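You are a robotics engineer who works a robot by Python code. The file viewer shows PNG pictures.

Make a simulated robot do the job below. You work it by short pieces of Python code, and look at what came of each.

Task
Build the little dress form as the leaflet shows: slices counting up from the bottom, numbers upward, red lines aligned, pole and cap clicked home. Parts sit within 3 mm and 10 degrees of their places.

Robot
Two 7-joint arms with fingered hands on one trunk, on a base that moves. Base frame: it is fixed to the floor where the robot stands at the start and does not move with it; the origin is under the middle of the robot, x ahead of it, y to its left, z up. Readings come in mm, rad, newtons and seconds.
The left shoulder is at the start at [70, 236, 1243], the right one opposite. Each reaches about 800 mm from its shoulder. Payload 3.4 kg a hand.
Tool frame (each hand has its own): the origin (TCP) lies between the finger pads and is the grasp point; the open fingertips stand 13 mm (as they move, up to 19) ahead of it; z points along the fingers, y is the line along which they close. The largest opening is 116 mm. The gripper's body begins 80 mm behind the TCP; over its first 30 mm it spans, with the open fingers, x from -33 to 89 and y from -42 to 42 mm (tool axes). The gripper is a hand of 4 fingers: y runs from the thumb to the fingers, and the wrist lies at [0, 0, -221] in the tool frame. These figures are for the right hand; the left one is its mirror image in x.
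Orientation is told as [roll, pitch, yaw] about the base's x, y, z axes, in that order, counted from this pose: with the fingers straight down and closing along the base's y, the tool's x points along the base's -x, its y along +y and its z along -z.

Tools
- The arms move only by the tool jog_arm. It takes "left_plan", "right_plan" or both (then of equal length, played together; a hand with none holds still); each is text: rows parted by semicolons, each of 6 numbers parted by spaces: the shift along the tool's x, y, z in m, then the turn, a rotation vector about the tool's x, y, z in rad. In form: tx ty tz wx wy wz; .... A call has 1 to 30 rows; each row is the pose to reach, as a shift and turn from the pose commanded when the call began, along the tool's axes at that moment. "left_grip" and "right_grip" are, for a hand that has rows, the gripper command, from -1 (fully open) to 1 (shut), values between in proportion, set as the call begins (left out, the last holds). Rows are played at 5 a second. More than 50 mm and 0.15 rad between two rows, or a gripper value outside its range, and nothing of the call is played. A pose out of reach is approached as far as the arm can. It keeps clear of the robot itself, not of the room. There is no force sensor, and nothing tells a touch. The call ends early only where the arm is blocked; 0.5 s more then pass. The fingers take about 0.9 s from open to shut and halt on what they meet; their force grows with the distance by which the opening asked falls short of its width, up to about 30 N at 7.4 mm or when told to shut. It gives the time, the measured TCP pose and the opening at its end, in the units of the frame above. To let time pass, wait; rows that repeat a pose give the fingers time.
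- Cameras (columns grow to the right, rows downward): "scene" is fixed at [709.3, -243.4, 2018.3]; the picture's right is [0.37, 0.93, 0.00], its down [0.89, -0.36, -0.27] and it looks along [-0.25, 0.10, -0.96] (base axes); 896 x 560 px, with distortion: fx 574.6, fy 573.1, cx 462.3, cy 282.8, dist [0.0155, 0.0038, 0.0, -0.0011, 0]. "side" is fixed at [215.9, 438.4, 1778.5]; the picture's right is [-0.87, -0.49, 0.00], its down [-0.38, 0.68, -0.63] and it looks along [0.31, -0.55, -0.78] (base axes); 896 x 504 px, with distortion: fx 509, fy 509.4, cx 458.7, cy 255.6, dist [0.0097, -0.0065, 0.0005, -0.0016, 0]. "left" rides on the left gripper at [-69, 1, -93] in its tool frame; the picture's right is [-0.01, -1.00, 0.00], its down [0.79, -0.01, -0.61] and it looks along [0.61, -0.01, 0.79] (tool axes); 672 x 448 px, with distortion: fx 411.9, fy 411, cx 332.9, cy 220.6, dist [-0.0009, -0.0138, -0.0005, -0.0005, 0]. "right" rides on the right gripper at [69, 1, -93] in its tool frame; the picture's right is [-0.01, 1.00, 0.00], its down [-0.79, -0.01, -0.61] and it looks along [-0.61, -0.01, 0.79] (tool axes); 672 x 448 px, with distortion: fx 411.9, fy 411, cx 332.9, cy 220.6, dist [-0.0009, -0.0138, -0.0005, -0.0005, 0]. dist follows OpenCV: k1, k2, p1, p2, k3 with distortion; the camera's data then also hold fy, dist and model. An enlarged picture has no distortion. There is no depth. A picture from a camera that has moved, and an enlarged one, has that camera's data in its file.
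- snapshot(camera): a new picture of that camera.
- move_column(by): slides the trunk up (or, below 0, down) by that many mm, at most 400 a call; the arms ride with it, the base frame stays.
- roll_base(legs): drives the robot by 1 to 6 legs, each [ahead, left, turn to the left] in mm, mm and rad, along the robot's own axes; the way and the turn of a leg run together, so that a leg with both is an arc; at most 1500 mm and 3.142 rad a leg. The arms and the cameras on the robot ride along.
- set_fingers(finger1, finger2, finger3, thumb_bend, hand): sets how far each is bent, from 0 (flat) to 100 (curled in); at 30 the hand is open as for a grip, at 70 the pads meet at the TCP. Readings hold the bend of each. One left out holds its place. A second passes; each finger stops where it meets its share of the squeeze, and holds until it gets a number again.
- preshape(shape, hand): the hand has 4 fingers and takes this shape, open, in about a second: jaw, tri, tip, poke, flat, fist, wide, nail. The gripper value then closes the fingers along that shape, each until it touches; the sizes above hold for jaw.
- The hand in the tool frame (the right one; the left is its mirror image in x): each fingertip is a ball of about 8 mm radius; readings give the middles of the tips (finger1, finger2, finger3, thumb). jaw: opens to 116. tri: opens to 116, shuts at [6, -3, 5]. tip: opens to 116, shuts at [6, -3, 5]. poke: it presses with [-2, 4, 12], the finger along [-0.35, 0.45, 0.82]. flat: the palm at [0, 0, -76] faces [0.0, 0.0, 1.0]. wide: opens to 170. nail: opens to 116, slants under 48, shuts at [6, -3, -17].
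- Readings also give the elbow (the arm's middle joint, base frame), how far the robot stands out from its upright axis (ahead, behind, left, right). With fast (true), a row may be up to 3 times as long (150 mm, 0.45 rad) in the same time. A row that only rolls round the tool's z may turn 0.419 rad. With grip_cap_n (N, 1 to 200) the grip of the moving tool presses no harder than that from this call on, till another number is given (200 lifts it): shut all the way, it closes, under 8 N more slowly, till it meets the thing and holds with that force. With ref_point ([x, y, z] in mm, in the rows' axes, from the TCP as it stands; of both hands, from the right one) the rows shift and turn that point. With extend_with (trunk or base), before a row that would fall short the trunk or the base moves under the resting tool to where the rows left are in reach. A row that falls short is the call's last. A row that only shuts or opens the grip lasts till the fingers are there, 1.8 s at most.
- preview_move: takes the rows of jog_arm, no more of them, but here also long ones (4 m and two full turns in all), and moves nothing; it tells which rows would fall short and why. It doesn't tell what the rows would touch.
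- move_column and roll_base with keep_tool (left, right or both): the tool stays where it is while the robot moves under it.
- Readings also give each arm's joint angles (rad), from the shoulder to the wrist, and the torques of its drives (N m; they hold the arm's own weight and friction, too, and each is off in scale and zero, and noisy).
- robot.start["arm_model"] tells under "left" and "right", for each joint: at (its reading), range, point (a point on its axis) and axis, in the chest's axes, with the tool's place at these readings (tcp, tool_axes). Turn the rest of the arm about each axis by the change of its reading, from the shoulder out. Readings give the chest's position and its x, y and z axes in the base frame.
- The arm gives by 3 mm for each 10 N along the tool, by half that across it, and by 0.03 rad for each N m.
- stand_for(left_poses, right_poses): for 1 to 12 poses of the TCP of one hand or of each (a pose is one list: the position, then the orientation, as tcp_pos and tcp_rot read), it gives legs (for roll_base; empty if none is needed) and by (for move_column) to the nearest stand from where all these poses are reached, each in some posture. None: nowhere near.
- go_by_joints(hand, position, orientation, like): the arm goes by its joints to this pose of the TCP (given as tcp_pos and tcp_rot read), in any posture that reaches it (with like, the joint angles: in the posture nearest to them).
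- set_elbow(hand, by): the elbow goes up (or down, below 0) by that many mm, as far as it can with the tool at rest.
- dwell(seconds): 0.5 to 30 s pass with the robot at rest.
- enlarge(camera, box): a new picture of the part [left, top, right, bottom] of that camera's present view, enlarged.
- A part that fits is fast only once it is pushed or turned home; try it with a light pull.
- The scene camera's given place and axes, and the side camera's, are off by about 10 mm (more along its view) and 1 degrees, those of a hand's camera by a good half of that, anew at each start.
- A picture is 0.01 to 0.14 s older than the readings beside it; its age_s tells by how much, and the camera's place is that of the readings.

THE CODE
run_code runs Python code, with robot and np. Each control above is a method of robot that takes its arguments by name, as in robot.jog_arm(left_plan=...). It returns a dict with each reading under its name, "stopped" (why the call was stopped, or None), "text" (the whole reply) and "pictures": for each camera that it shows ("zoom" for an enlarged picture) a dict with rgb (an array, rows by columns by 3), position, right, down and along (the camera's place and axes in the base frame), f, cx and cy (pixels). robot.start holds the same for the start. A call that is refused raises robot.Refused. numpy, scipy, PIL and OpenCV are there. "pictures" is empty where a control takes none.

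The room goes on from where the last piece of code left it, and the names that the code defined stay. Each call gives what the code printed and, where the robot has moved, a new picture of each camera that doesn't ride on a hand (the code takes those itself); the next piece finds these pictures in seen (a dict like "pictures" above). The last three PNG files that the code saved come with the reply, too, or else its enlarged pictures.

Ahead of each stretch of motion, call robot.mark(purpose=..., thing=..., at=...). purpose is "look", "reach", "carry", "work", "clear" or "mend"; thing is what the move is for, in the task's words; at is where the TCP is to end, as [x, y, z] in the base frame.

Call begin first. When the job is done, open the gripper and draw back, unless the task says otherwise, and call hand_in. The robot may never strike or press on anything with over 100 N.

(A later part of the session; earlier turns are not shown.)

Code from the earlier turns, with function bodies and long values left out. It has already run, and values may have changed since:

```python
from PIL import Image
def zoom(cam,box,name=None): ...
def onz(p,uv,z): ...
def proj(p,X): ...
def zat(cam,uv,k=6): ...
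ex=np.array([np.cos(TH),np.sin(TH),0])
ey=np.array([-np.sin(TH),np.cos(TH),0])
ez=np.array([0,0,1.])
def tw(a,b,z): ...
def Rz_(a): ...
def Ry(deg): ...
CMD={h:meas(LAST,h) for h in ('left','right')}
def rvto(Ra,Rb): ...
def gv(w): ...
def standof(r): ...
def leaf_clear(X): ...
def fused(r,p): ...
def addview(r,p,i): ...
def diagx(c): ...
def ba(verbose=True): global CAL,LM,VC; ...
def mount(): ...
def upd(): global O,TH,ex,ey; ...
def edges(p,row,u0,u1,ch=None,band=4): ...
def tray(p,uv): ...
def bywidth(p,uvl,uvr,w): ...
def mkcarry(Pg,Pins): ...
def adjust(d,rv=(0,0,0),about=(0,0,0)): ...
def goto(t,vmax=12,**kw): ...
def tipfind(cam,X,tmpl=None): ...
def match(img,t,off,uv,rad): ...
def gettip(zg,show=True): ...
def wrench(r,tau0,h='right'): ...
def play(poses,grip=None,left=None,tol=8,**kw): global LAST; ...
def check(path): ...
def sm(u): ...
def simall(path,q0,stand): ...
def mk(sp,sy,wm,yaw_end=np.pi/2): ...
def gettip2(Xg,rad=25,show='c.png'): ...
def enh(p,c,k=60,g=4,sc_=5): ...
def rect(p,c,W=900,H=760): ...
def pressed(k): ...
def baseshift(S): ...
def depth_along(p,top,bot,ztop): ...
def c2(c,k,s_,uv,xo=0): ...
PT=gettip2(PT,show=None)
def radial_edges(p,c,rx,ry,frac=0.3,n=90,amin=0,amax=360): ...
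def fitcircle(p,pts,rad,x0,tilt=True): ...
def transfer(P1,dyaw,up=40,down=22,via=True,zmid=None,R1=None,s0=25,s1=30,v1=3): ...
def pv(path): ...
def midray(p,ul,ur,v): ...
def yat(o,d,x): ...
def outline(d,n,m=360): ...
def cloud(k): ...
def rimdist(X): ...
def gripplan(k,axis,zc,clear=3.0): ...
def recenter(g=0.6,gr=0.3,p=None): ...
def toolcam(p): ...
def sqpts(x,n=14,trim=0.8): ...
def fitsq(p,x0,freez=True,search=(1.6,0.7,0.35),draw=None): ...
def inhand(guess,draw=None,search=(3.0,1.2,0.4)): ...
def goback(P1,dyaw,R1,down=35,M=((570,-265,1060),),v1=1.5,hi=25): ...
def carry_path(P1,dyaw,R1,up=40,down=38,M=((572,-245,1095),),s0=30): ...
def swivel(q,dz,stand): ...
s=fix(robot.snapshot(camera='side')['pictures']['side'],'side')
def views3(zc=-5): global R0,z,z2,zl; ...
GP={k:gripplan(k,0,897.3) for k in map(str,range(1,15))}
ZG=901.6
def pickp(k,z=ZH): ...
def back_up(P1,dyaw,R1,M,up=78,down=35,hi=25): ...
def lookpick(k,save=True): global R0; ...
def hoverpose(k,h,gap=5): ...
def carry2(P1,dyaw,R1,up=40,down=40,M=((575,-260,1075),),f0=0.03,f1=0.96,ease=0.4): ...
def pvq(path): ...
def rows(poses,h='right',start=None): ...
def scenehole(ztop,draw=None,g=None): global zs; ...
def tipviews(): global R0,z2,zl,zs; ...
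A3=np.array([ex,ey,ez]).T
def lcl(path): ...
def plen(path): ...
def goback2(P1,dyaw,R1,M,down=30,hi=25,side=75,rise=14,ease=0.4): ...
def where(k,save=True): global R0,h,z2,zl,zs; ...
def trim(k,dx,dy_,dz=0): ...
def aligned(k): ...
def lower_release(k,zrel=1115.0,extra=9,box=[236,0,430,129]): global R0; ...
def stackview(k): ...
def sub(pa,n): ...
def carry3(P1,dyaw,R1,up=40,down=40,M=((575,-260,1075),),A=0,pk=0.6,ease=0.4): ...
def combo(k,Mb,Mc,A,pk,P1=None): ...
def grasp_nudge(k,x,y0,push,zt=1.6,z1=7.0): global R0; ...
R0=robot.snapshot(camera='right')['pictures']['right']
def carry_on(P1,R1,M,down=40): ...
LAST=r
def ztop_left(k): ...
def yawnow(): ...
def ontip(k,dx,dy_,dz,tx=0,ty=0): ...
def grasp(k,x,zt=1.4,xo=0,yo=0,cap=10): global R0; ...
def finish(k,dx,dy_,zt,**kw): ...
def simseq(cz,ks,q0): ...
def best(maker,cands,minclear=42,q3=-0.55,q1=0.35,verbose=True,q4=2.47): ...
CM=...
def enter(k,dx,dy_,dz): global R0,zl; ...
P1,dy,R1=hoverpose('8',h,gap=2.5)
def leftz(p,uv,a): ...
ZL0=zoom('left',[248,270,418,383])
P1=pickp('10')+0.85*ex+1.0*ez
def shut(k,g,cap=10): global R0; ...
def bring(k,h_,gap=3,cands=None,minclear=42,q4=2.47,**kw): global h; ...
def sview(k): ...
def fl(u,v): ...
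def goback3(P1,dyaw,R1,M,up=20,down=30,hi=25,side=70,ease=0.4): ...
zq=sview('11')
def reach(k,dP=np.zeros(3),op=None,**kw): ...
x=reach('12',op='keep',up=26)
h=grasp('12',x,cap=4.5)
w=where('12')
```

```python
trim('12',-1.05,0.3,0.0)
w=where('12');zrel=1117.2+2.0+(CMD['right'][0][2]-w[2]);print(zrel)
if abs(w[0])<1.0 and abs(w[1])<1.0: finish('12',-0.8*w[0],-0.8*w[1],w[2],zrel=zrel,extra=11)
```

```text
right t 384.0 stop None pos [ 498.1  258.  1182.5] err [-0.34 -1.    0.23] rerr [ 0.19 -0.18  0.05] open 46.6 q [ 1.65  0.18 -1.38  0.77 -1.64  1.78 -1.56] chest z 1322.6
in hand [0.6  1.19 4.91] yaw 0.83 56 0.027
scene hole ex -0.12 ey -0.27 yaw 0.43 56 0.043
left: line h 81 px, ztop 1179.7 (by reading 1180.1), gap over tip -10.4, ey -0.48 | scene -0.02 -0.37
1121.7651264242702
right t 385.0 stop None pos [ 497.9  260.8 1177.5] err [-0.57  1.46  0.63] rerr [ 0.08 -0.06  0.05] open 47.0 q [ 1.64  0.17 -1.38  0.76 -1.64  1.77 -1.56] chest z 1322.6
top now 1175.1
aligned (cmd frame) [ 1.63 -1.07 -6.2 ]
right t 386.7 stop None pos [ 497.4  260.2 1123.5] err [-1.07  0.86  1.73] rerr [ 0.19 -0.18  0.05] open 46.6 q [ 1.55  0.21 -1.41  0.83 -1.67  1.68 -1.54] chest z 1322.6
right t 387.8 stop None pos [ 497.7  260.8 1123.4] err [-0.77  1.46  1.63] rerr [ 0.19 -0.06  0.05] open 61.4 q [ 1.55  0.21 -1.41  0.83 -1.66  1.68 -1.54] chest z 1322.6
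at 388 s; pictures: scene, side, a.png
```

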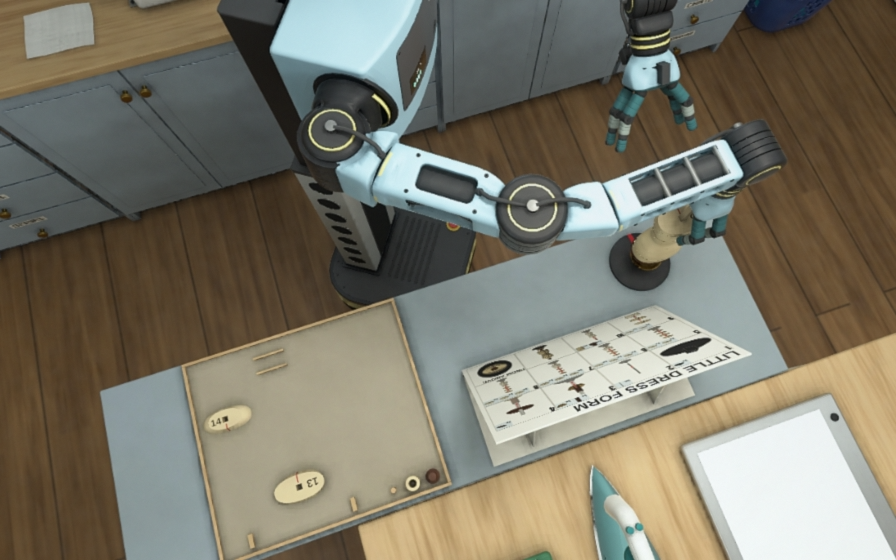

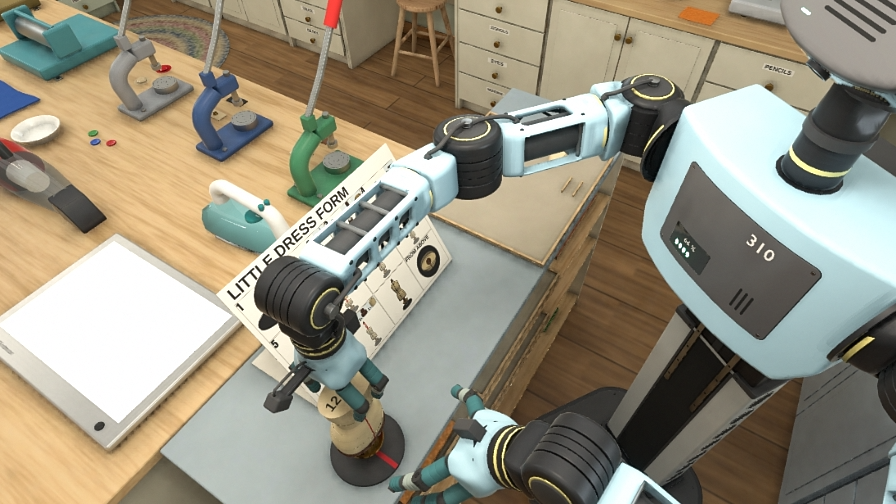

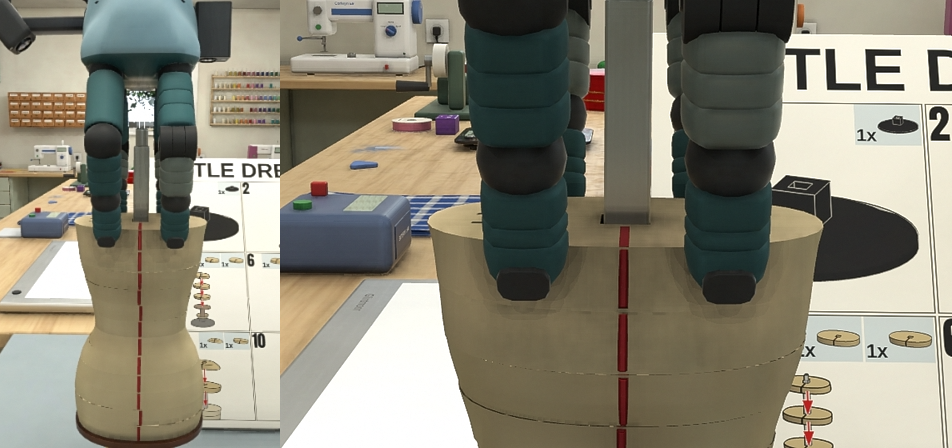

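```python
zq=sview('12');print('top of 12',leftz(zq,fl(625,225),-5.4),leftz(zq,fl(625,250),-27))
def grasp(k,x,zt=1.3,xo=0,yo=0,cap=10):
    global R0
    p,R=CMD['right'];want=np.array([xo,GP[k]['off']+yo,zt])
    t=(p+R@(x[:3]-want),R@Rz_(x[3]*0.7))
    robot.mark(purpose='reach',thing='slice '+k,at=[float(v) for v in t[0]])
    mid=(t[0]+(p[2]-t[0][2])*0.6*ez,t[1]);m2=(t[0]+2.5*ez,t[1])
    play([mid,m2,t])
    R0=robot.snapshot(camera='right')['pictures']['right'];x2=inhand(np.r_[want,0]);d=x2[:3]-want
    d=np.where(np.abs(d)>0.7,d*0.8,0);d[2]=max(d[2],0);t=(t[0]+R@d,t[1])
    r=play([t],grip=1,grip_cap_n=cap)
    R0=robot.snapshot(camera='right')['pictures']['right'];d=[]
    h=inhand(np.r_[want,0],d);print(r['right_fingertips']);Image.fromarray(R0['rgb']).save('b.png')
    return h
PC={270:PT+2.4*ex-1.3*ey,90:PT+2.4*ex-1.0*ey}
x=reach('13',op='keep',up=24);assert abs(x[0])<4.5 and abs(x[1]-GP['13']['off'])<4.5 and abs(x[3])<0.05
h=grasp('13',x,cap=4.5)
P1,dy,R1=hoverpose('13',h,gap=5)
path=best(lambda M:carry2(P1,dy,R1,M=M),CM)
```

```text
top of 12 1117.3904044427425 1116.8236995235422
path 29 rows len 897 leaflet 46 ((610, -380, 1015),) score 0.79 q end [ 1.59  2.09 -2.25  1.17 -1.29  0.97 -0.02] every row is in reach
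[[0.0, 0.0, 10.0], [0.0, -9.0, 25.0], [0.0, -38.0, 26.0], [0.0, -76.0, 28.0]]
right t 394.9 stop None pos [ 671.3 -526.5  917.8] err [0.46 2.17 1.2 ] rerr [ 0.05 -0.12  0.15] open 61.4 q [ 1.5   2.08 -2.23  1.2  -1.22  0.92 -0.02] chest z 1323.9
in hand [ 0.1   0.77 17.82] yaw 0.1 56 0.006
expected [ 1.43  1.03 17.61]
tip -0.4 -0.6 1178.54 gap 0.18
Traceback (most recent call last):
  File "code179", line 16, in <module>
    x=reach('13',op='keep',up=24);assert abs(x[0])<4.5 and abs(x[1]-GP['13']['off'])<4.5 and abs(x[3])<0.05
  File "code176", line 7, in reach
    X=gettip2(PT,show=None);assert np.linalg.norm(X-PT)<0.4,'pole moved'
                                   ^^^^^^^^^^^^^^^^^^^^^^^^
AssertionError: pole moved
at 395 s; pictures: scene, side, b.png
```

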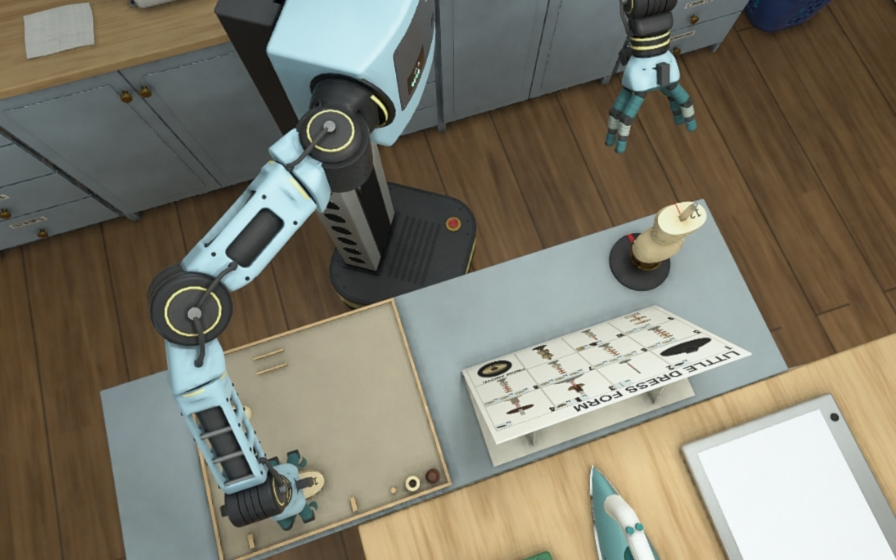

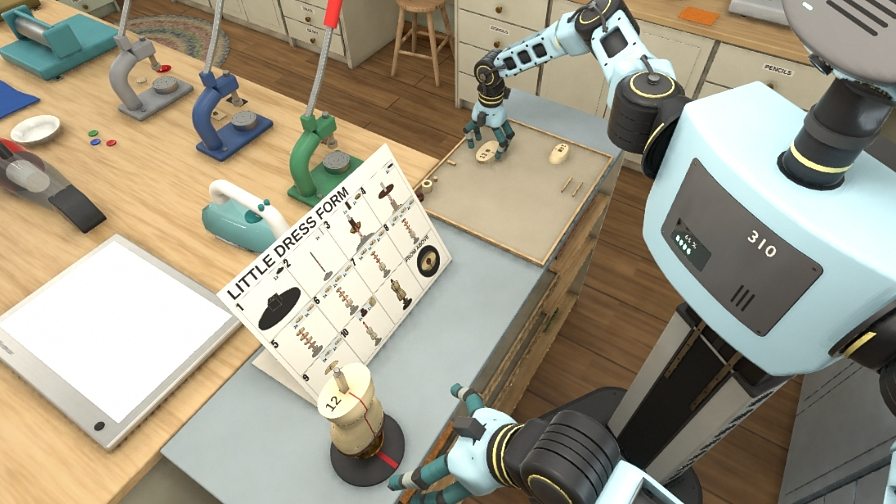

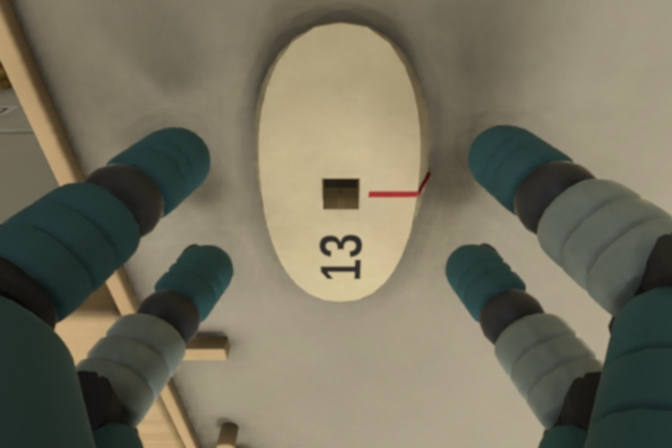

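```python
zl=zoom('left',[248,270,418,383])
def poleleft(show=False):
    zl=zoom('left',[248,270,418,383]);t=ZL0['rgb'][112:205,285:365]
    c,sc_=match(zl['rgb'],t,np.array([0,0.]),np.array([285,112.]),12);c0,_=match(ZL0['rgb'],t,np.array([0,0.]),np.array([285,112.]),12)
    w_=[e[0] for e in edges(zl,150,285,365,band=6)];print('pole in left cam: ey %.2f z %.2f'%tuple((c-c0)/6.33),'score %.2f'%sc_);return (c-c0)/6.33,zl
d,zl=poleleft();X=gettip2(PT,show='c.png')
Image.fromarray(np.hstack([ZL0['rgb'][60:260,260:390],zl['rgb'][60:260,260:390]])).resize((780,600)).save('a.png')
```

```text
pole in left cam: ey 0.97 z 0.29 score 0.68
tip -0.4 -0.6 1178.54 gap 0.18
at 395 s; pictures: c.png, a.png
```

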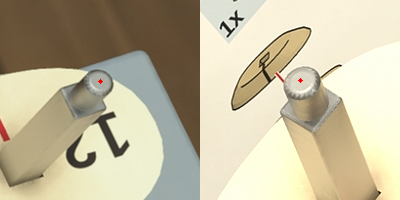

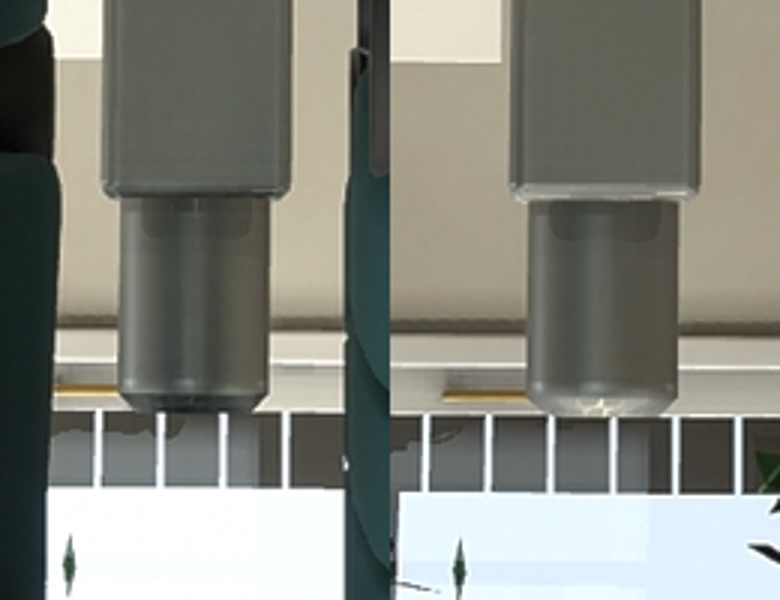

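```python
def reach(k,dP=np.zeros(3),op=None,**kw):
    P1=pickp(k)+dP;dy=90-yawnow()
    path=best(lambda M:goback3(P1,dy,Ry(90),M,**kw),CM);print(np.array([(a-CMD['right'][0])@A3 for a,_ in path[:4]]).round().tolist())
    robot.mark(purpose='reach',thing='slice '+k,at=[float(v) for v in pickp(k,ZG)])
    play(path,grip=None if op=='keep' else gv(op or GP[k]['open']));x=lookpick(k,save=False);Image.fromarray(R0['rgb']).save('b.png')
    X=gettip2(PT,show=None);assert np.linalg.norm(X-PT)<1.0,'pole moved'
    return x
x=lookpick('13',save=False)
h=grasp('13',x,cap=4.5)
P1,dy,R1=hoverpose('13',h,gap=5)
path=best(lambda M:carry2(P1,dy,R1,M=M),CM)
```

```text
in hand [ 0.11  0.77 17.81] yaw 0.1 56 0.006
expected [ 1.43  1.03 17.61]
right t 395.9 stop None pos [ 669.9 -527.2  901.7] err [-0.36  1.55  1.61] rerr [ 0.05 -0.12  0.22] open 61.4 q [ 1.55  2.04 -2.32  1.16 -1.19  0.89 -0.04] chest z 1324.0
in hand [ 0.91 -0.32  1.82] yaw 0.1 56 0.007
right t 396.9 stop None pos [ 670.7 -528.6  902.2] err [0.47 0.87 2.11] rerr [ 0.04 -0.29  0.28] open 41.0 q [ 1.55  2.05 -2.32  1.16 -1.19  0.88 -0.04] chest z 1324.9
in hand [-0.15  0.59  2.35] yaw 0.27 56 0.005
[[18.9, 29.6, 4.5], [-18.7, 29.4, 4.9], [-19.8, -28.8, 4.9], [19.9, -29.3, 5.2]]
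path 24 rows len 919 leaflet 45 ((560, -180, 1085),) score 0.70 q end [ 1.66  0.16 -1.36  0.74 -1.68  1.79  1.56] every row is in reach
at 397 s; pictures: scene, side, b.png
```

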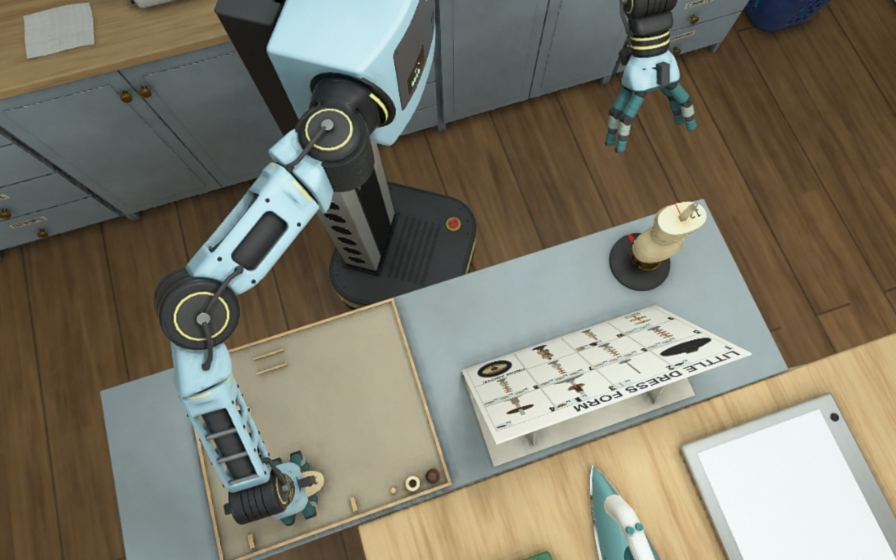

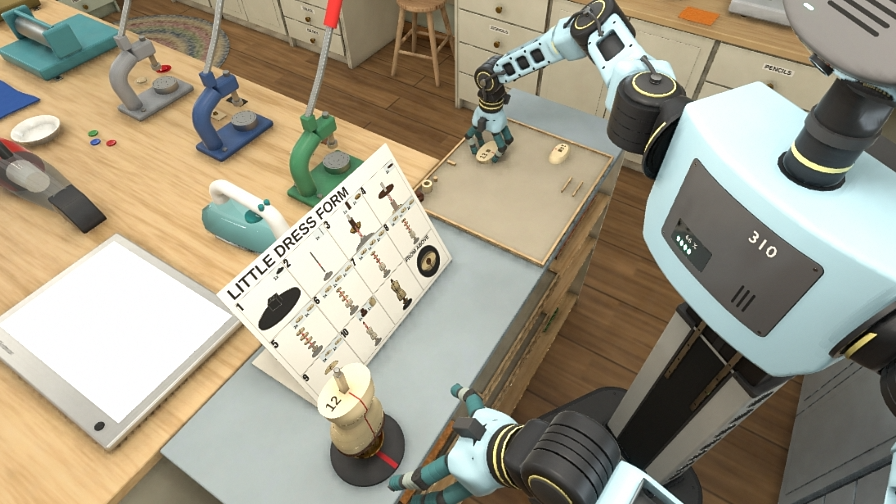

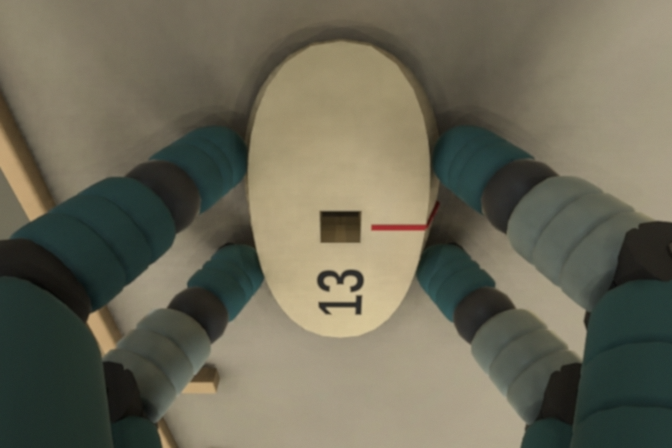

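```python
w,pr=bring('13',h,gap=5)
```

```text
path 24 rows len 919 leaflet 45 ((560, -180, 1085),) score 0.70 q end [ 1.66  0.16 -1.36  0.74 -1.68  1.79  1.56] every row is in reach
right t 403.2 stop None pos [ 500.5  259.8 1197.8] err [-0.38  0.14  0.34] rerr [ 0.05 -0.17 -0.17] open 40.4 q [ 1.69  0.19 -1.43  0.8  -1.6   1.76  1.6 ] chest z 1324.5
in hand [-0.18  0.63  2.82] yaw -0.25 56 0.025
scene hole ex 0.55 ey 0.29 yaw 0.72 56 0.036
left: line h 80 px, ztop 1196.5 (by reading 1197.5), gap over tip 6.4, ey 0.61 | scene 0.65 0.19
shift in hand (ex,ey,z) [-0.04  0.04 -0.47] z excess -1.5
at 403 s; pictures: scene, side, a.png
```

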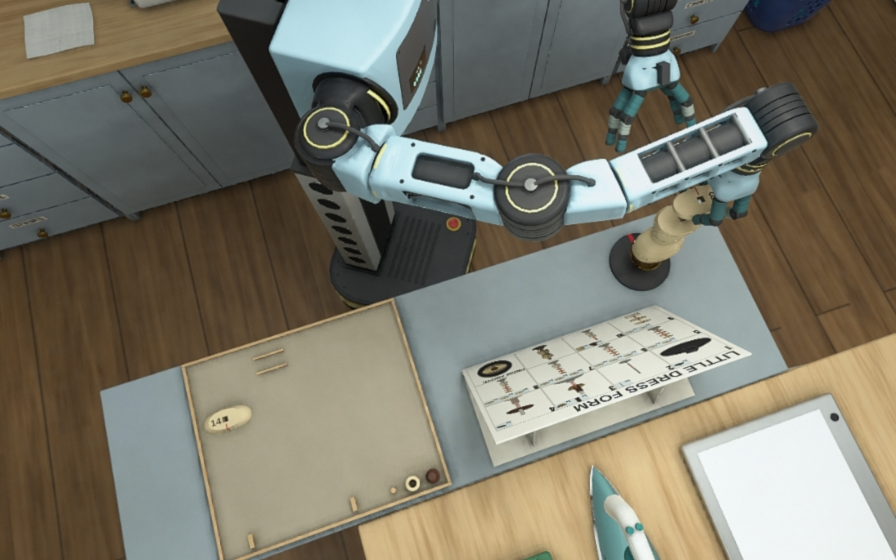

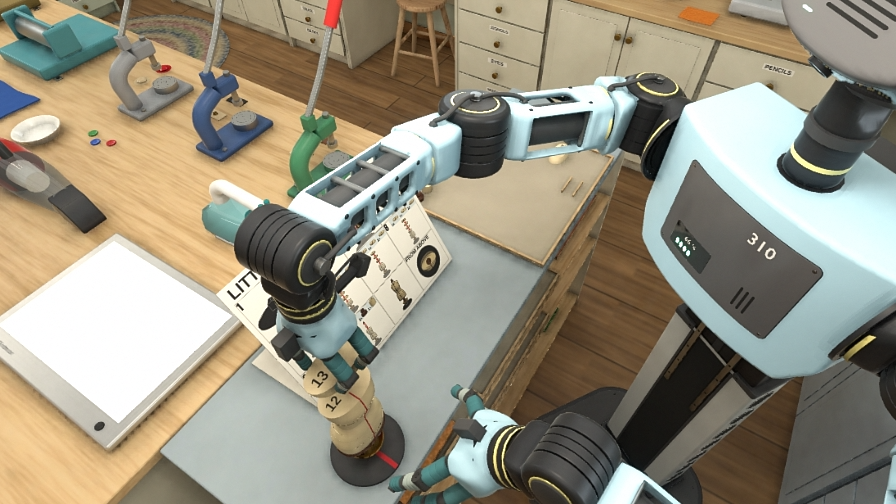

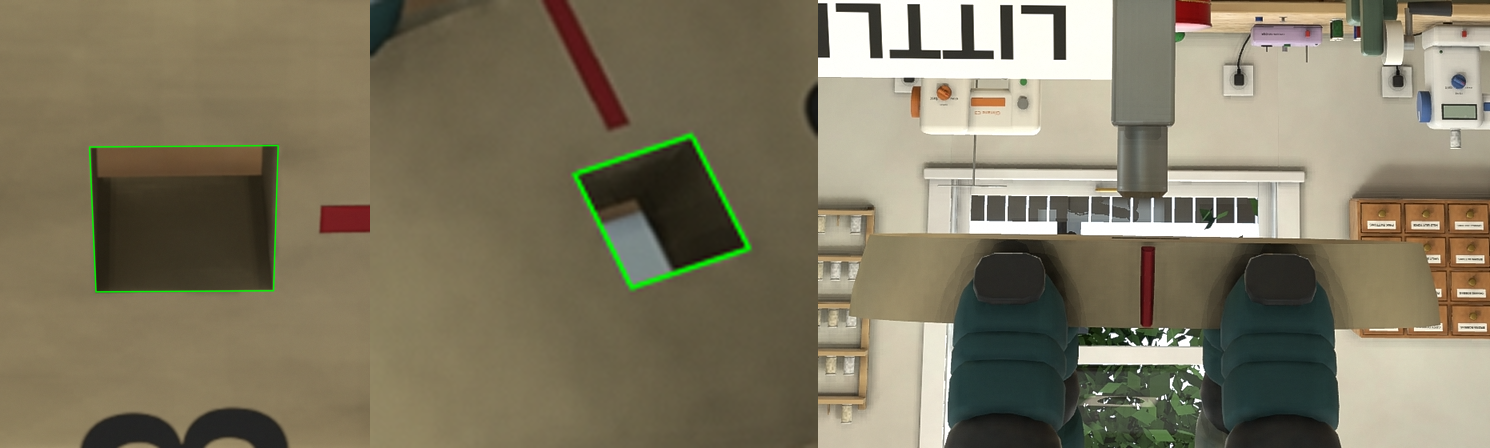

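```python
ontip('13',-0.35,-0.15,15.1,tx=-0.1,ty=0.5)
w=where('13');zrel=1129.4+2.0+(CMD['right'][0][2]-w[2]);print(zrel)
if abs(w[0])<1.0 and abs(w[1])<1.0: finish('13',-0.85*w[0],-0.85*w[1],w[2],zrel=zrel,extra=11)
```

```text
right t 404.6 stop None pos [ 501.   261.1 1183.8] err [0.4  1.56 1.44] rerr [-0.13 -0.04 -0.29] open 40.4 q [ 1.67  0.19 -1.44  0.79 -1.6   1.75  1.6 ] chest z 1324.5
in hand [-0.26  0.63  2.96] yaw -0.4 56 0.026
scene hole ex -0.58 ey 1.01 yaw 0.09 55 0.034
left: line h 79 px, ztop 1181.8 (by reading 1183.3), gap over tip -8.3, ey 0.86 | scene -0.48 0.91
1131.9575420817514
right t 405.6 stop None pos [ 501.2  260.2 1177.4] err [0.23 1.43 2.54] rerr [-0.13 -0.04 -0.29] open 40.4 q [ 1.66  0.2  -1.44  0.81 -1.61  1.74  1.6 ] chest z 1324.5
top now 1174.8
aligned (cmd frame) [ 2.47 -1.78 -6.21]
right t 407.0 stop None pos [ 500.7  260.  1134. ] err [-0.27  1.23  2.04] rerr [-0.13 -0.04 -0.29] open 40.4 q [ 1.58  0.22 -1.46  0.85 -1.63  1.66  1.62] chest z 1324.5
right t 408.0 stop None pos [ 500.8  260.  1134.1] err [-0.17  1.23  2.14] rerr [-0.13 -0.04 -0.29] open 55.5 q [ 1.58  0.22 -1.46  0.85 -1.63  1.66  1.62] chest z 1324.5
at 408 s; pictures: scene, side, a.png
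```

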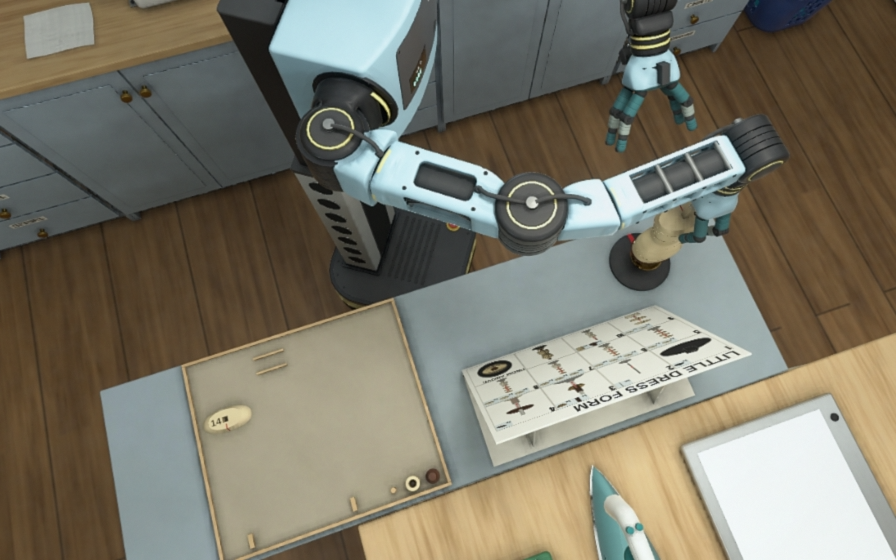

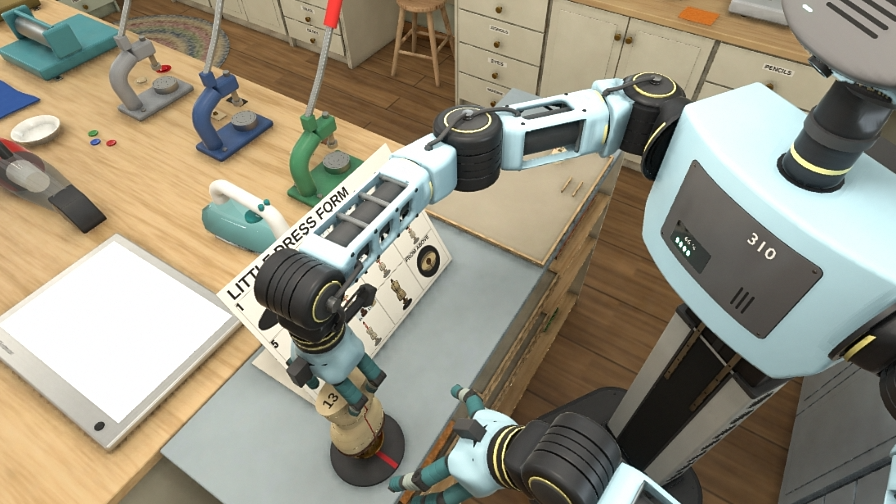

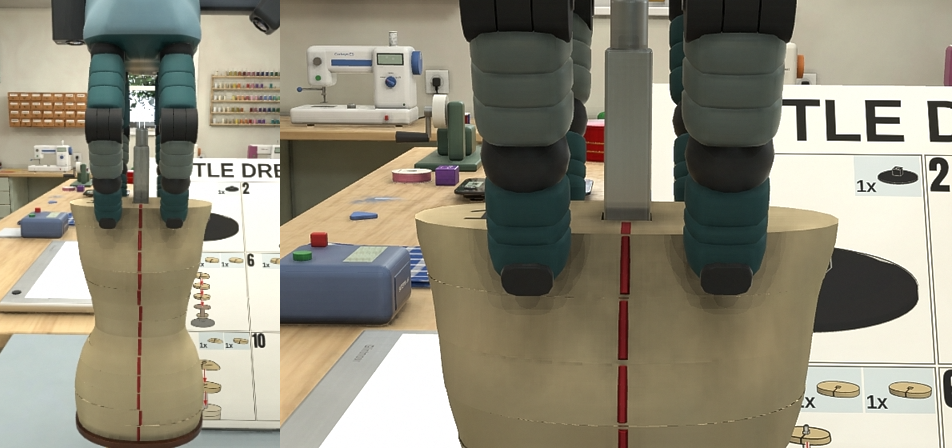

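```python
zq=sview('13');print('top of 13',leftz(zq,fl(625,220),-5.4),leftz(zq,fl(625,235),-21.8),'shoulder',leftz(zq,fl(625,47),-4.9))
st=standof(LAST);save=CMD['right'];P1=pickp('14')
for Mb in [((560,-280,1020),),((585,-330,1000),),((610,-400,1000),)]:
    pa=goback3(P1,0,Ry(90),Mb,up=24);Qa,Ea=simall(pa,LAST['right_joint angles'],st);CMD['right']=(P1-15*ez,Ry(90))
    try:
        P2,dy,R2=hoverpose('14',np.array([0,0,2,0.]),5)
        for Mc in [((560,-280,1020),),((585,-330,1000),),((610,-400,1000),)]:
            pb=carry2(P2,dy,R2,M=Mc);Q,E=simall(pb,Qa[-1],st);CMD['right']=save
            txt=robot.preview_move(right_plan=rows(sub(pa,13)+sub(pb,17)))['text'].split('\n')[0];CMD['right']=(P1-15*ez,Ry(90))
            print(Mb,Mc,len(pa),len(pb),round(lcl(pa)),round(lcl(pb)),Qa[-1].round(2),'q1min %.2f q3max %.2f E %.1f'%(Q[:,0].min(),Q[:,2].max(),E.max()),txt[:50])
    finally: CMD['right']=save
print(GP['14'])
```

```text
top of 13 1130.4260202054406 1130.0396805969597 shoulder 1167.5298257310249
((560, -280, 1020),) ((560, -280, 1020),) 25 29 57 68 [ 1.32  2.47 -2.34  1.42 -1.09  0.73 -0.36] q1min 0.86 q3max -0.98 E 0.0 every row is in reach
((560, -280, 1020),) ((585, -330, 1000),) 25 29 57 51 [ 1.32  2.47 -2.34  1.42 -1.09  0.73 -0.36] q1min 0.89 q3max -1.01 E 0.0 every row is in reach
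((560, -280, 1020),) ((610, -400, 1000),) 25 29 57 52 [ 1.32  2.47 -2.34  1.42 -1.09  0.73 -0.36] q1min 0.92 q3max -0.98 E 0.0 every row is in reach
((585, -330, 1000),) ((560, -280, 1020),) 25 29 41 68 [ 1.34  2.49 -2.33  1.42 -1.12  0.74 -0.35] q1min 0.89 q3max -1.01 E 0.0 every row is in reach
((585, -330, 1000),) ((585, -330, 1000),) 25 29 41 51 [ 1.34  2.49 -2.33  1.42 -1.12  0.74 -0.35] q1min 0.93 q3max -1.05 E 0.0 every row is in reach
((585, -330, 1000),) ((610, -400, 1000),) 25 29 41 52 [ 1.34  2.49 -2.33  1.42 -1.12  0.74 -0.35] q1min 0.95 q3max -1.01 E 0.0 every row is in reach
((610, -400, 1000),) ((560, -280, 1020),) 25 29 42 68 [ 1.34  2.49 -2.33  1.42 -1.13  0.75 -0.35] q1min 0.90 q3max -1.02 E 0.0 every row is in reach
((610, -400, 1000),) ((585, -330, 1000),) 25 29 42 51 [ 1.34  2.49 -2.33  1.42 -1.13  0.75 -0.35] q1min 0.94 q3max -1.06 E 0.0 every row is in reach
((610, -400, 1000),) ((610, -400, 1000),) 25 29 42 52 [ 1.34  2.49 -2.33  1.42 -1.13  0.75 -0.35] q1min 0.96 q3max -1.02 E 0.0 every row is in reach
{'off': np.float64(-0.5), 'width': np.float64(35.0), 'open': np.float64(41.8), 'nb': (99, ''), 'rim': np.float64(25.0)}
at 408 s; pictures: scene, side, 1049_zoom.png
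```

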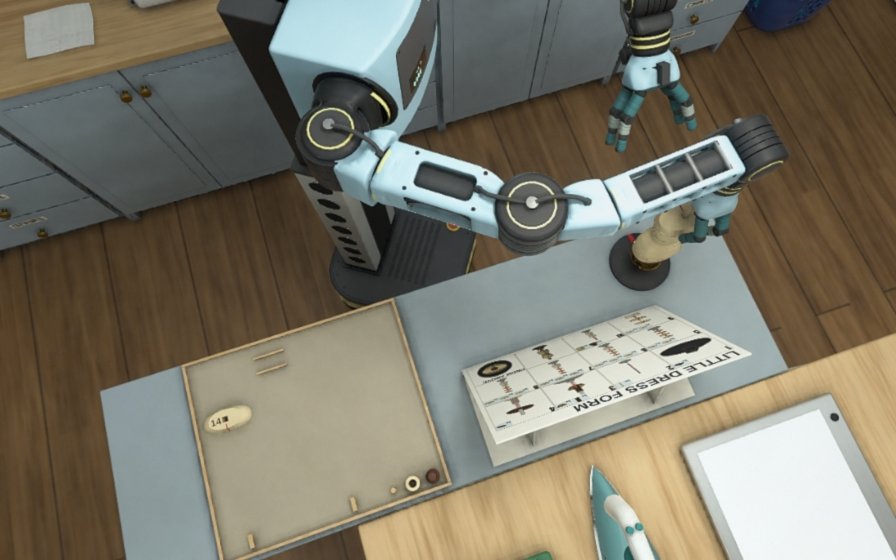

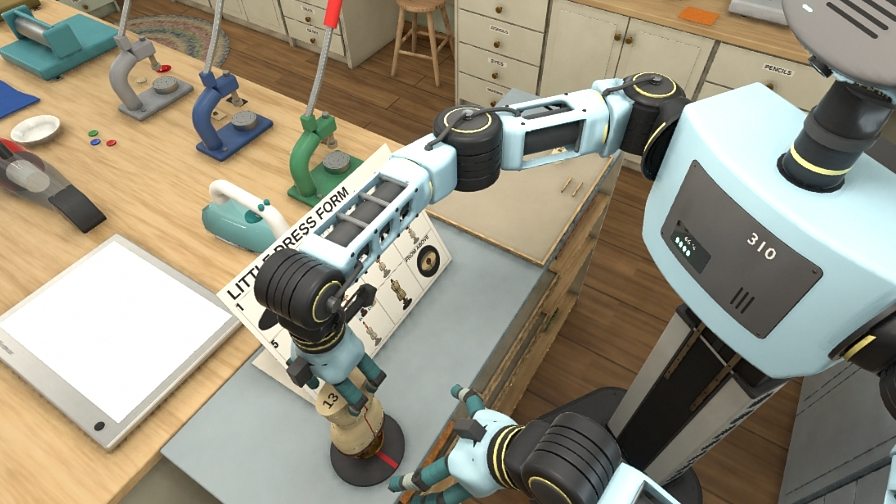

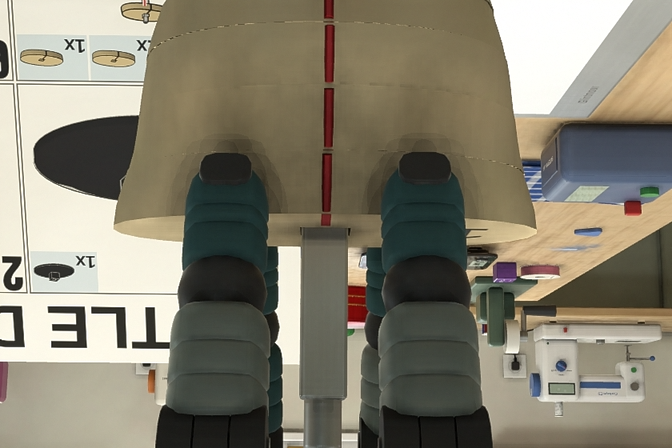

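```python
x=reach('14',op='keep',up=24);assert abs(x[0])<4.5 and abs(x[1]-GP['14']['off'])<4.5 and abs(x[3])<0.06
h=grasp('14',x,cap=4.5,zt=1.0)
```

```text
path 25 rows len 970 leaflet 80 ((535, -230, 1050),) score 0.13 q end [ 1.3   2.46 -2.35  1.42 -1.06  0.71 -0.37] every row is in reach
[[0.0, 0.0, 10.0], [0.0, -9.0, 25.0], [0.0, -38.0, 26.0], [0.0, -77.0, 28.0]]
right t 414.2 stop None pos [ 503.  -622.8  917.1] err [0.6  0.73 0.5 ] rerr [0.17 0.05 0.21] open 55.6 q [ 1.1   2.33 -2.42  1.44 -0.68  0.57 -0.56] chest z 1323.3
in hand [-1.64  1.05 17.01] yaw 0.14 56 0.006
expected [ 0.15  0.65 16.95]
tip -0.5 -0.57 1178.74 gap 0.23
right t 415.1 stop None pos [ 502.1 -621.   900.7] err [1.18 0.82 0.11] rerr [0.23 0.05 0.31] open 55.6 q [ 1.15  2.3  -2.47  1.43 -0.68  0.55 -0.56] chest z 1323.3
in hand [-5.09 -1.5   2.36] yaw -0.04 9 0.003
right t 415.8 stop None pos [ 503.3 -615.6  902.2] err [1.39 2.19 2.7 ] rerr [ 0.05 -0.17  0.26] open 41.5 q [ 1.13  2.29 -2.46  1.44 -0.68  0.53 -0.55] chest z 1322.1
in hand [-3.56 -0.87  1.63] yaw 16.14 1 0.0
[[18.5, 27.8, 4.0], [-18.6, 29.6, 4.6], [-18.9, -27.9, 5.1], [19.6, -29.4, 4.9]]
at 416 s; pictures: scene, side, b.png
```

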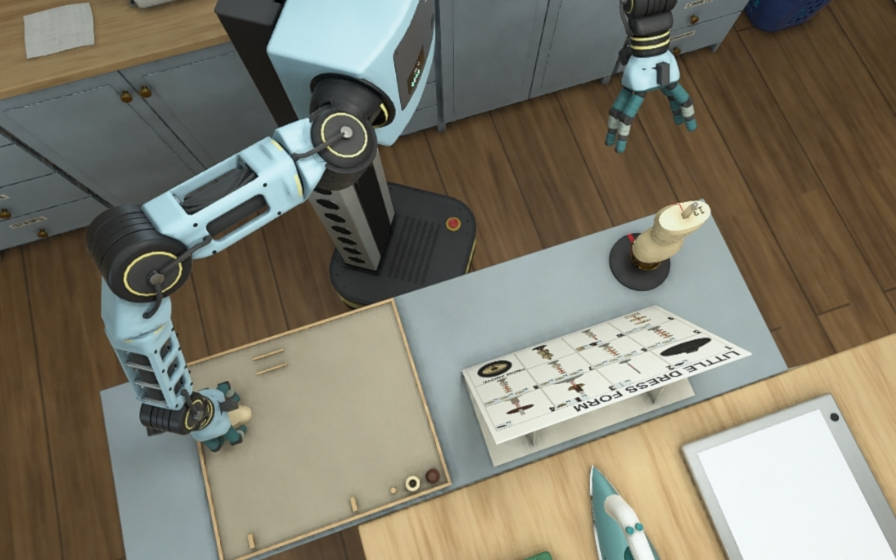

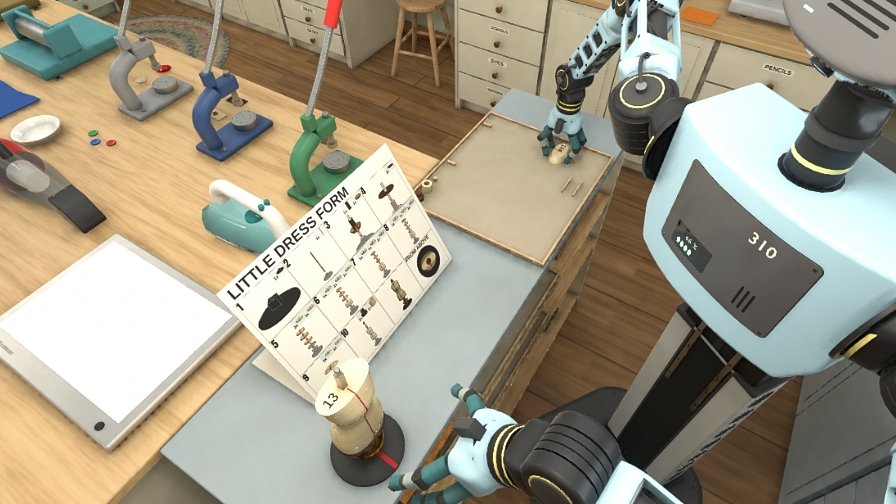

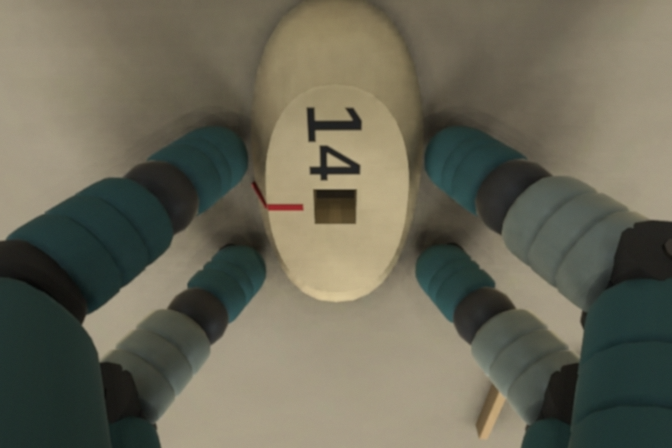

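```python
R0=robot.snapshot(camera='right')['pictures']['right'];tc=toolcam(R0)
for zz in (1.5,):
    g=onz(tc,(335,206.5),zz);print(g);d=[]
    h=inhand(np.r_[g,0],d,search=(1.2,0.7,0.35))
Image.fromarray(d[0]).save('a.png');Image.fromarray(R0['rgb']).save('b.png')
z=zat('side',proj(s,tw(82,-307,900)),6);Image.fromarray(z['rgb']).save('c.png')
print(LAST['text'][:1500])
```

```text
[ 7.1  -0.76  1.5 ]
in hand [ 6.59 -0.76  2.01] yaw 0.18 56 0.006
clock: 415.8
left_tcp_pos: [341.1, 267.9, 1145.8]
left_tcp_rot: [0.0, 0.694, 3.094]
left_opening: 115.8
left_shape: jaw
left_bend: [30.0, 30.0, 30.0, 30.0]
left_fingertips: [[-18.8, 66.4, 5.0], [19.9, 66.2, 5.0], [19.3, -66.5, 5.3], [-18.7, -65.9, 4.3]]
left_joint angles: [1.285, 0.731, -1.262, 1.897, -1.833, 1.054, 1.716]
left_joint torques: [10.47, 0.13, 5.75, 1.31, -0.03, -0.54, -0.06]
left_elbow: [-102.1, 297.3, 1268.3]
right_tcp_pos: [503.3, -615.6, 902.2]
right_tcp_rot: [-0.003, -0.001, 1.527]
right_opening: 41.5
right_shape: jaw
right_bend: [57.0, 55.0, 56.0, 56.0]
right_fingertips: [[18.5, 27.8, 4.0], [-18.6, 29.6, 4.6], [-18.9, -27.9, 5.1], [19.6, -29.4, 4.9]]
right_joint angles: [1.134, 2.295, -2.463, 1.443, -0.682, 0.532, -0.548]
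right_joint torques: [-4.92, 3.45, 1.6, -2.23, 0.06, 0.04, 0.01]
right_elbow: [367.1, -504.1, 1373.5]
right joints allow a turn about the tool's z of: [4.538, -2.618]
trunk travel left (down, up): [-830.0, 110.0]
robot x, y, heading: [57.6, -165.9, 0.945]
stands out: [599.0, 263.0, 467.0, 695.0]
chest position: [54.2, -165.1, 1322.1]
chest axes: [[0.5865, 0.81, -0.0009], [-0.81, 0.5865, 0.0005], [0.0009, 0.0005, 1.0]]
at 416 s; pictures: a.png, b.png, c.png
```

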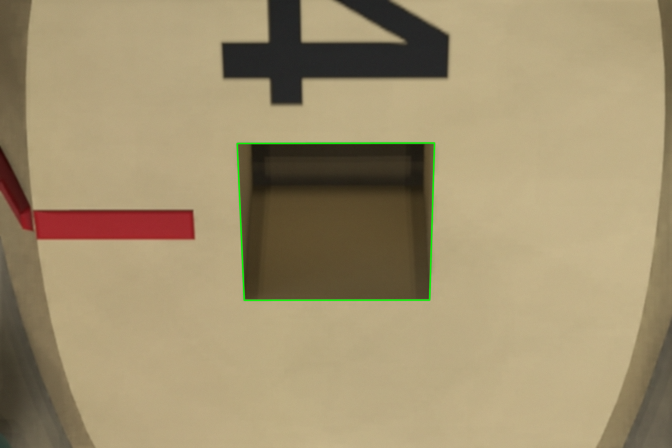

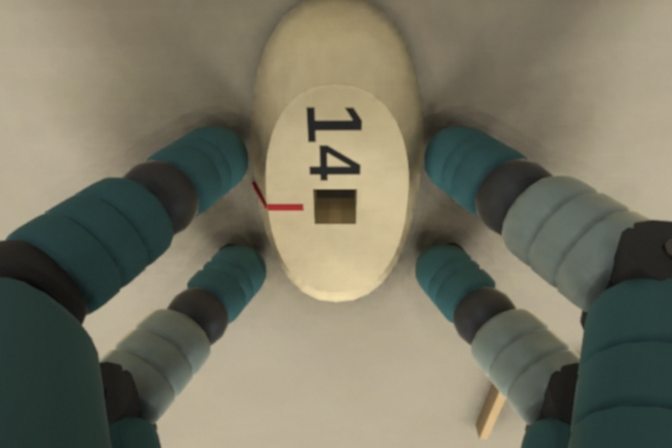

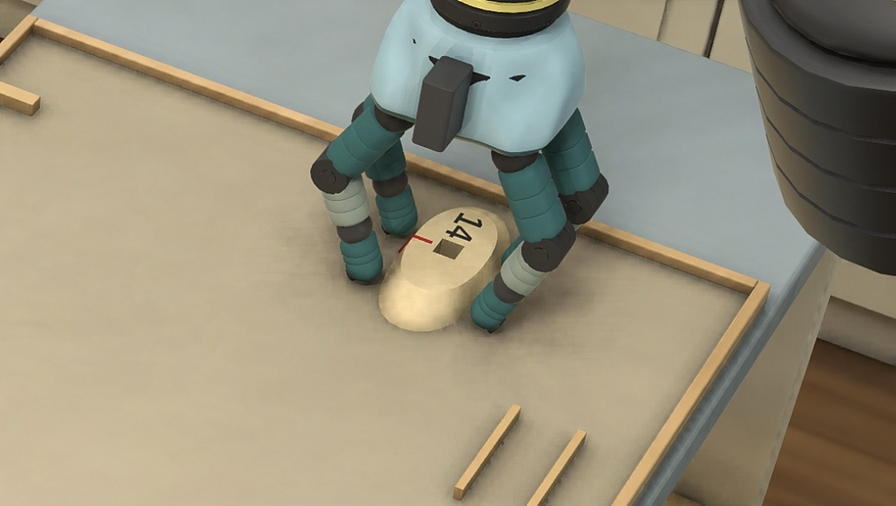

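```python
p,R=CMD['right'];t=(p+R@np.array([h[0]-0.3,h[1]+0.5,0])+1.2*ez,R)
robot.mark(purpose='mend',thing='slice 14',at=[float(v) for v in t[0]])
play([(p+1.5*ez+(t[0]-p)*0.15,R),(p+(t[0]-p)*0.7+0.7*ez,R),t],grip=gv(46))
def inhand14(zz=2.0,draw=None):
    """the digit lies close to this slice's hole: start from the dark patch and search narrowly"""
    global R0
    R0=robot.snapshot(camera='right')['pictures']['right'];tc=toolcam(R0)
    im=R0['rgb'].astype(float);c=np.round(proj(tc,np.array([0,-0.5,zz]))).astype(int)
    best_=None
    for gx in np.arange(-4,4.1,1.0):
        z=toolcam(zat('right',c,4.5)) if best_ is None else z
        try: x,n,e=fitsq(z,np.array([gx,-0.5,zz,0]),search=(1.2,0.7,0.35))
        except Exception: x,n,e=None,0,9
        if best_ is None or (n,-e)>best_[0]: best_=((n,-e),x)
    x=best_[1];print('in hand',x[:3],'yaw',round(np.degrees(x[3]),2),best_[0]);return x
x=inhand14();print(LAST['right_fingertips']);Image.fromarray(R0['rgb']).save('b.png')
if abs(x[0])<1.8 and x[2]<3:
    robot.mark(purpose='reach',thing='slice 14',at=[float(v) for v in t[0]])
    r=play([CMD['right']],grip=1,grip_cap_n=4.5);h=inhand14();print(r['right_fingertips']);Image.fromarray(R0['rgb']).save('b.png')
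```

```text
right t 417.1 stop None pos [ 501.6 -621.9  900.7] err [-0.27  2.19 -0.  ] rerr [-0.07 -0.17  0.26] open 40.8 q [ 1.16  2.3  -2.48  1.42 -0.68  0.55 -0.57] chest z 1322.6
in hand [ 0.53 -0.69  1.62] yaw -1.23 (56, np.float64(-0.004488112681610947))
[[19.1, 25.3, 3.9], [-19.3, 24.3, 4.7], [-18.4, -24.0, 5.0], [19.7, -30.3, 4.0]]
right t 418.1 stop None pos [ 501.1 -622.4  901.6] err [-0.77  1.69  0.9 ] rerr [-0.06 -0.11  0.2 ] open 33.9 q [ 1.15  2.3  -2.48  1.42 -0.68  0.55 -0.56] chest z 1323.6
in hand [ 0.07 -0.85  2.06] yaw -2.96 (56, np.float64(-0.0028193976977868296))
[[19.2, 23.0, 4.4], [-19.0, 23.8, 3.2], [-18.4, -24.0, 5.0], [18.6, -25.2, 3.3]]
at 418 s; pictures: scene, side, b.png
```

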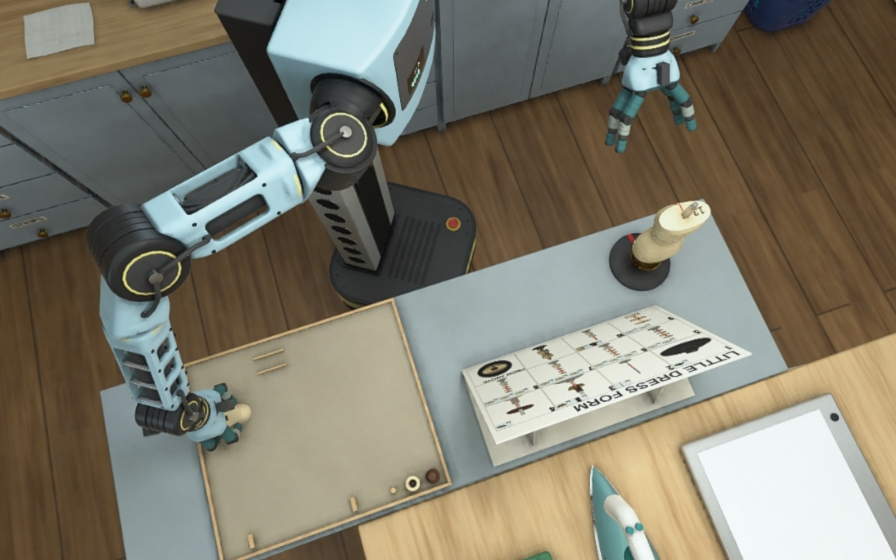

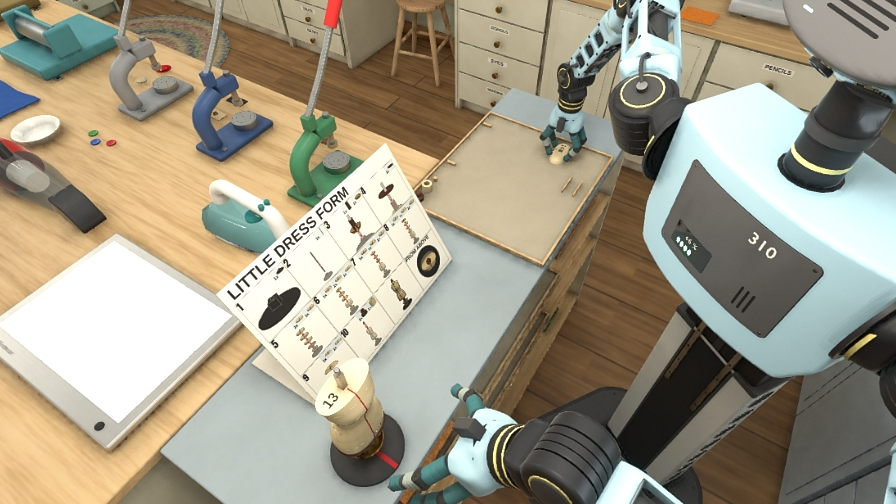

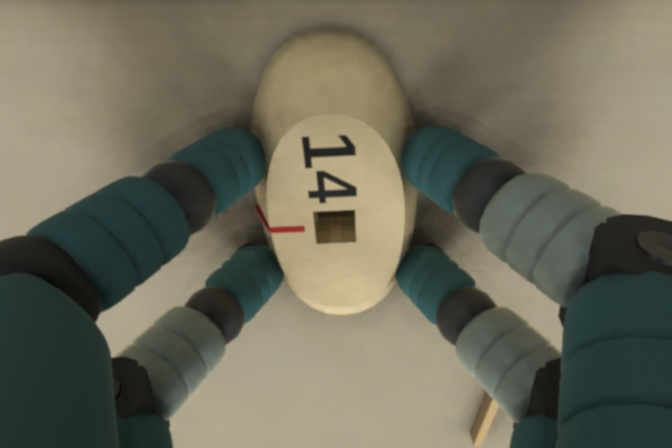

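```python
P1,dy,R1=hoverpose('14',h,gap=5)
robot.mark(purpose='carry',thing='slice 14',at=[float(v) for v in P1])
p,R=CMD['right'];play([(p+z_*ez,R) for z_ in (5,13,21)])
h1=inhand14();print(LAST['right_fingertips']);Image.fromarray(R0['rgb']).save('b.png')
z=zat('side',proj(s,tw(82,-307,915)),6);Image.fromarray(z['rgb']).save('c.png')
```

```text
right t 419.4 stop None pos [ 501.4 -623.1  922.4] err [-0.47  0.99  0.7 ] rerr [0.17 0.05 0.2 ] open 17.8 q [ 1.08  2.33 -2.4   1.46 -0.68  0.57 -0.56] chest z 1322.7
in hand [ 9.86 -0.04 -0.09] yaw -2.99 (19, np.float64(-0.057788753860484376))
[[18.5, 13.6, 4.4], [-19.5, 16.1, 3.5], [-18.8, -15.8, 4.4], [19.0, -17.2, 3.5]]
at 420 s; pictures: scene, side, b.png, c.png
```

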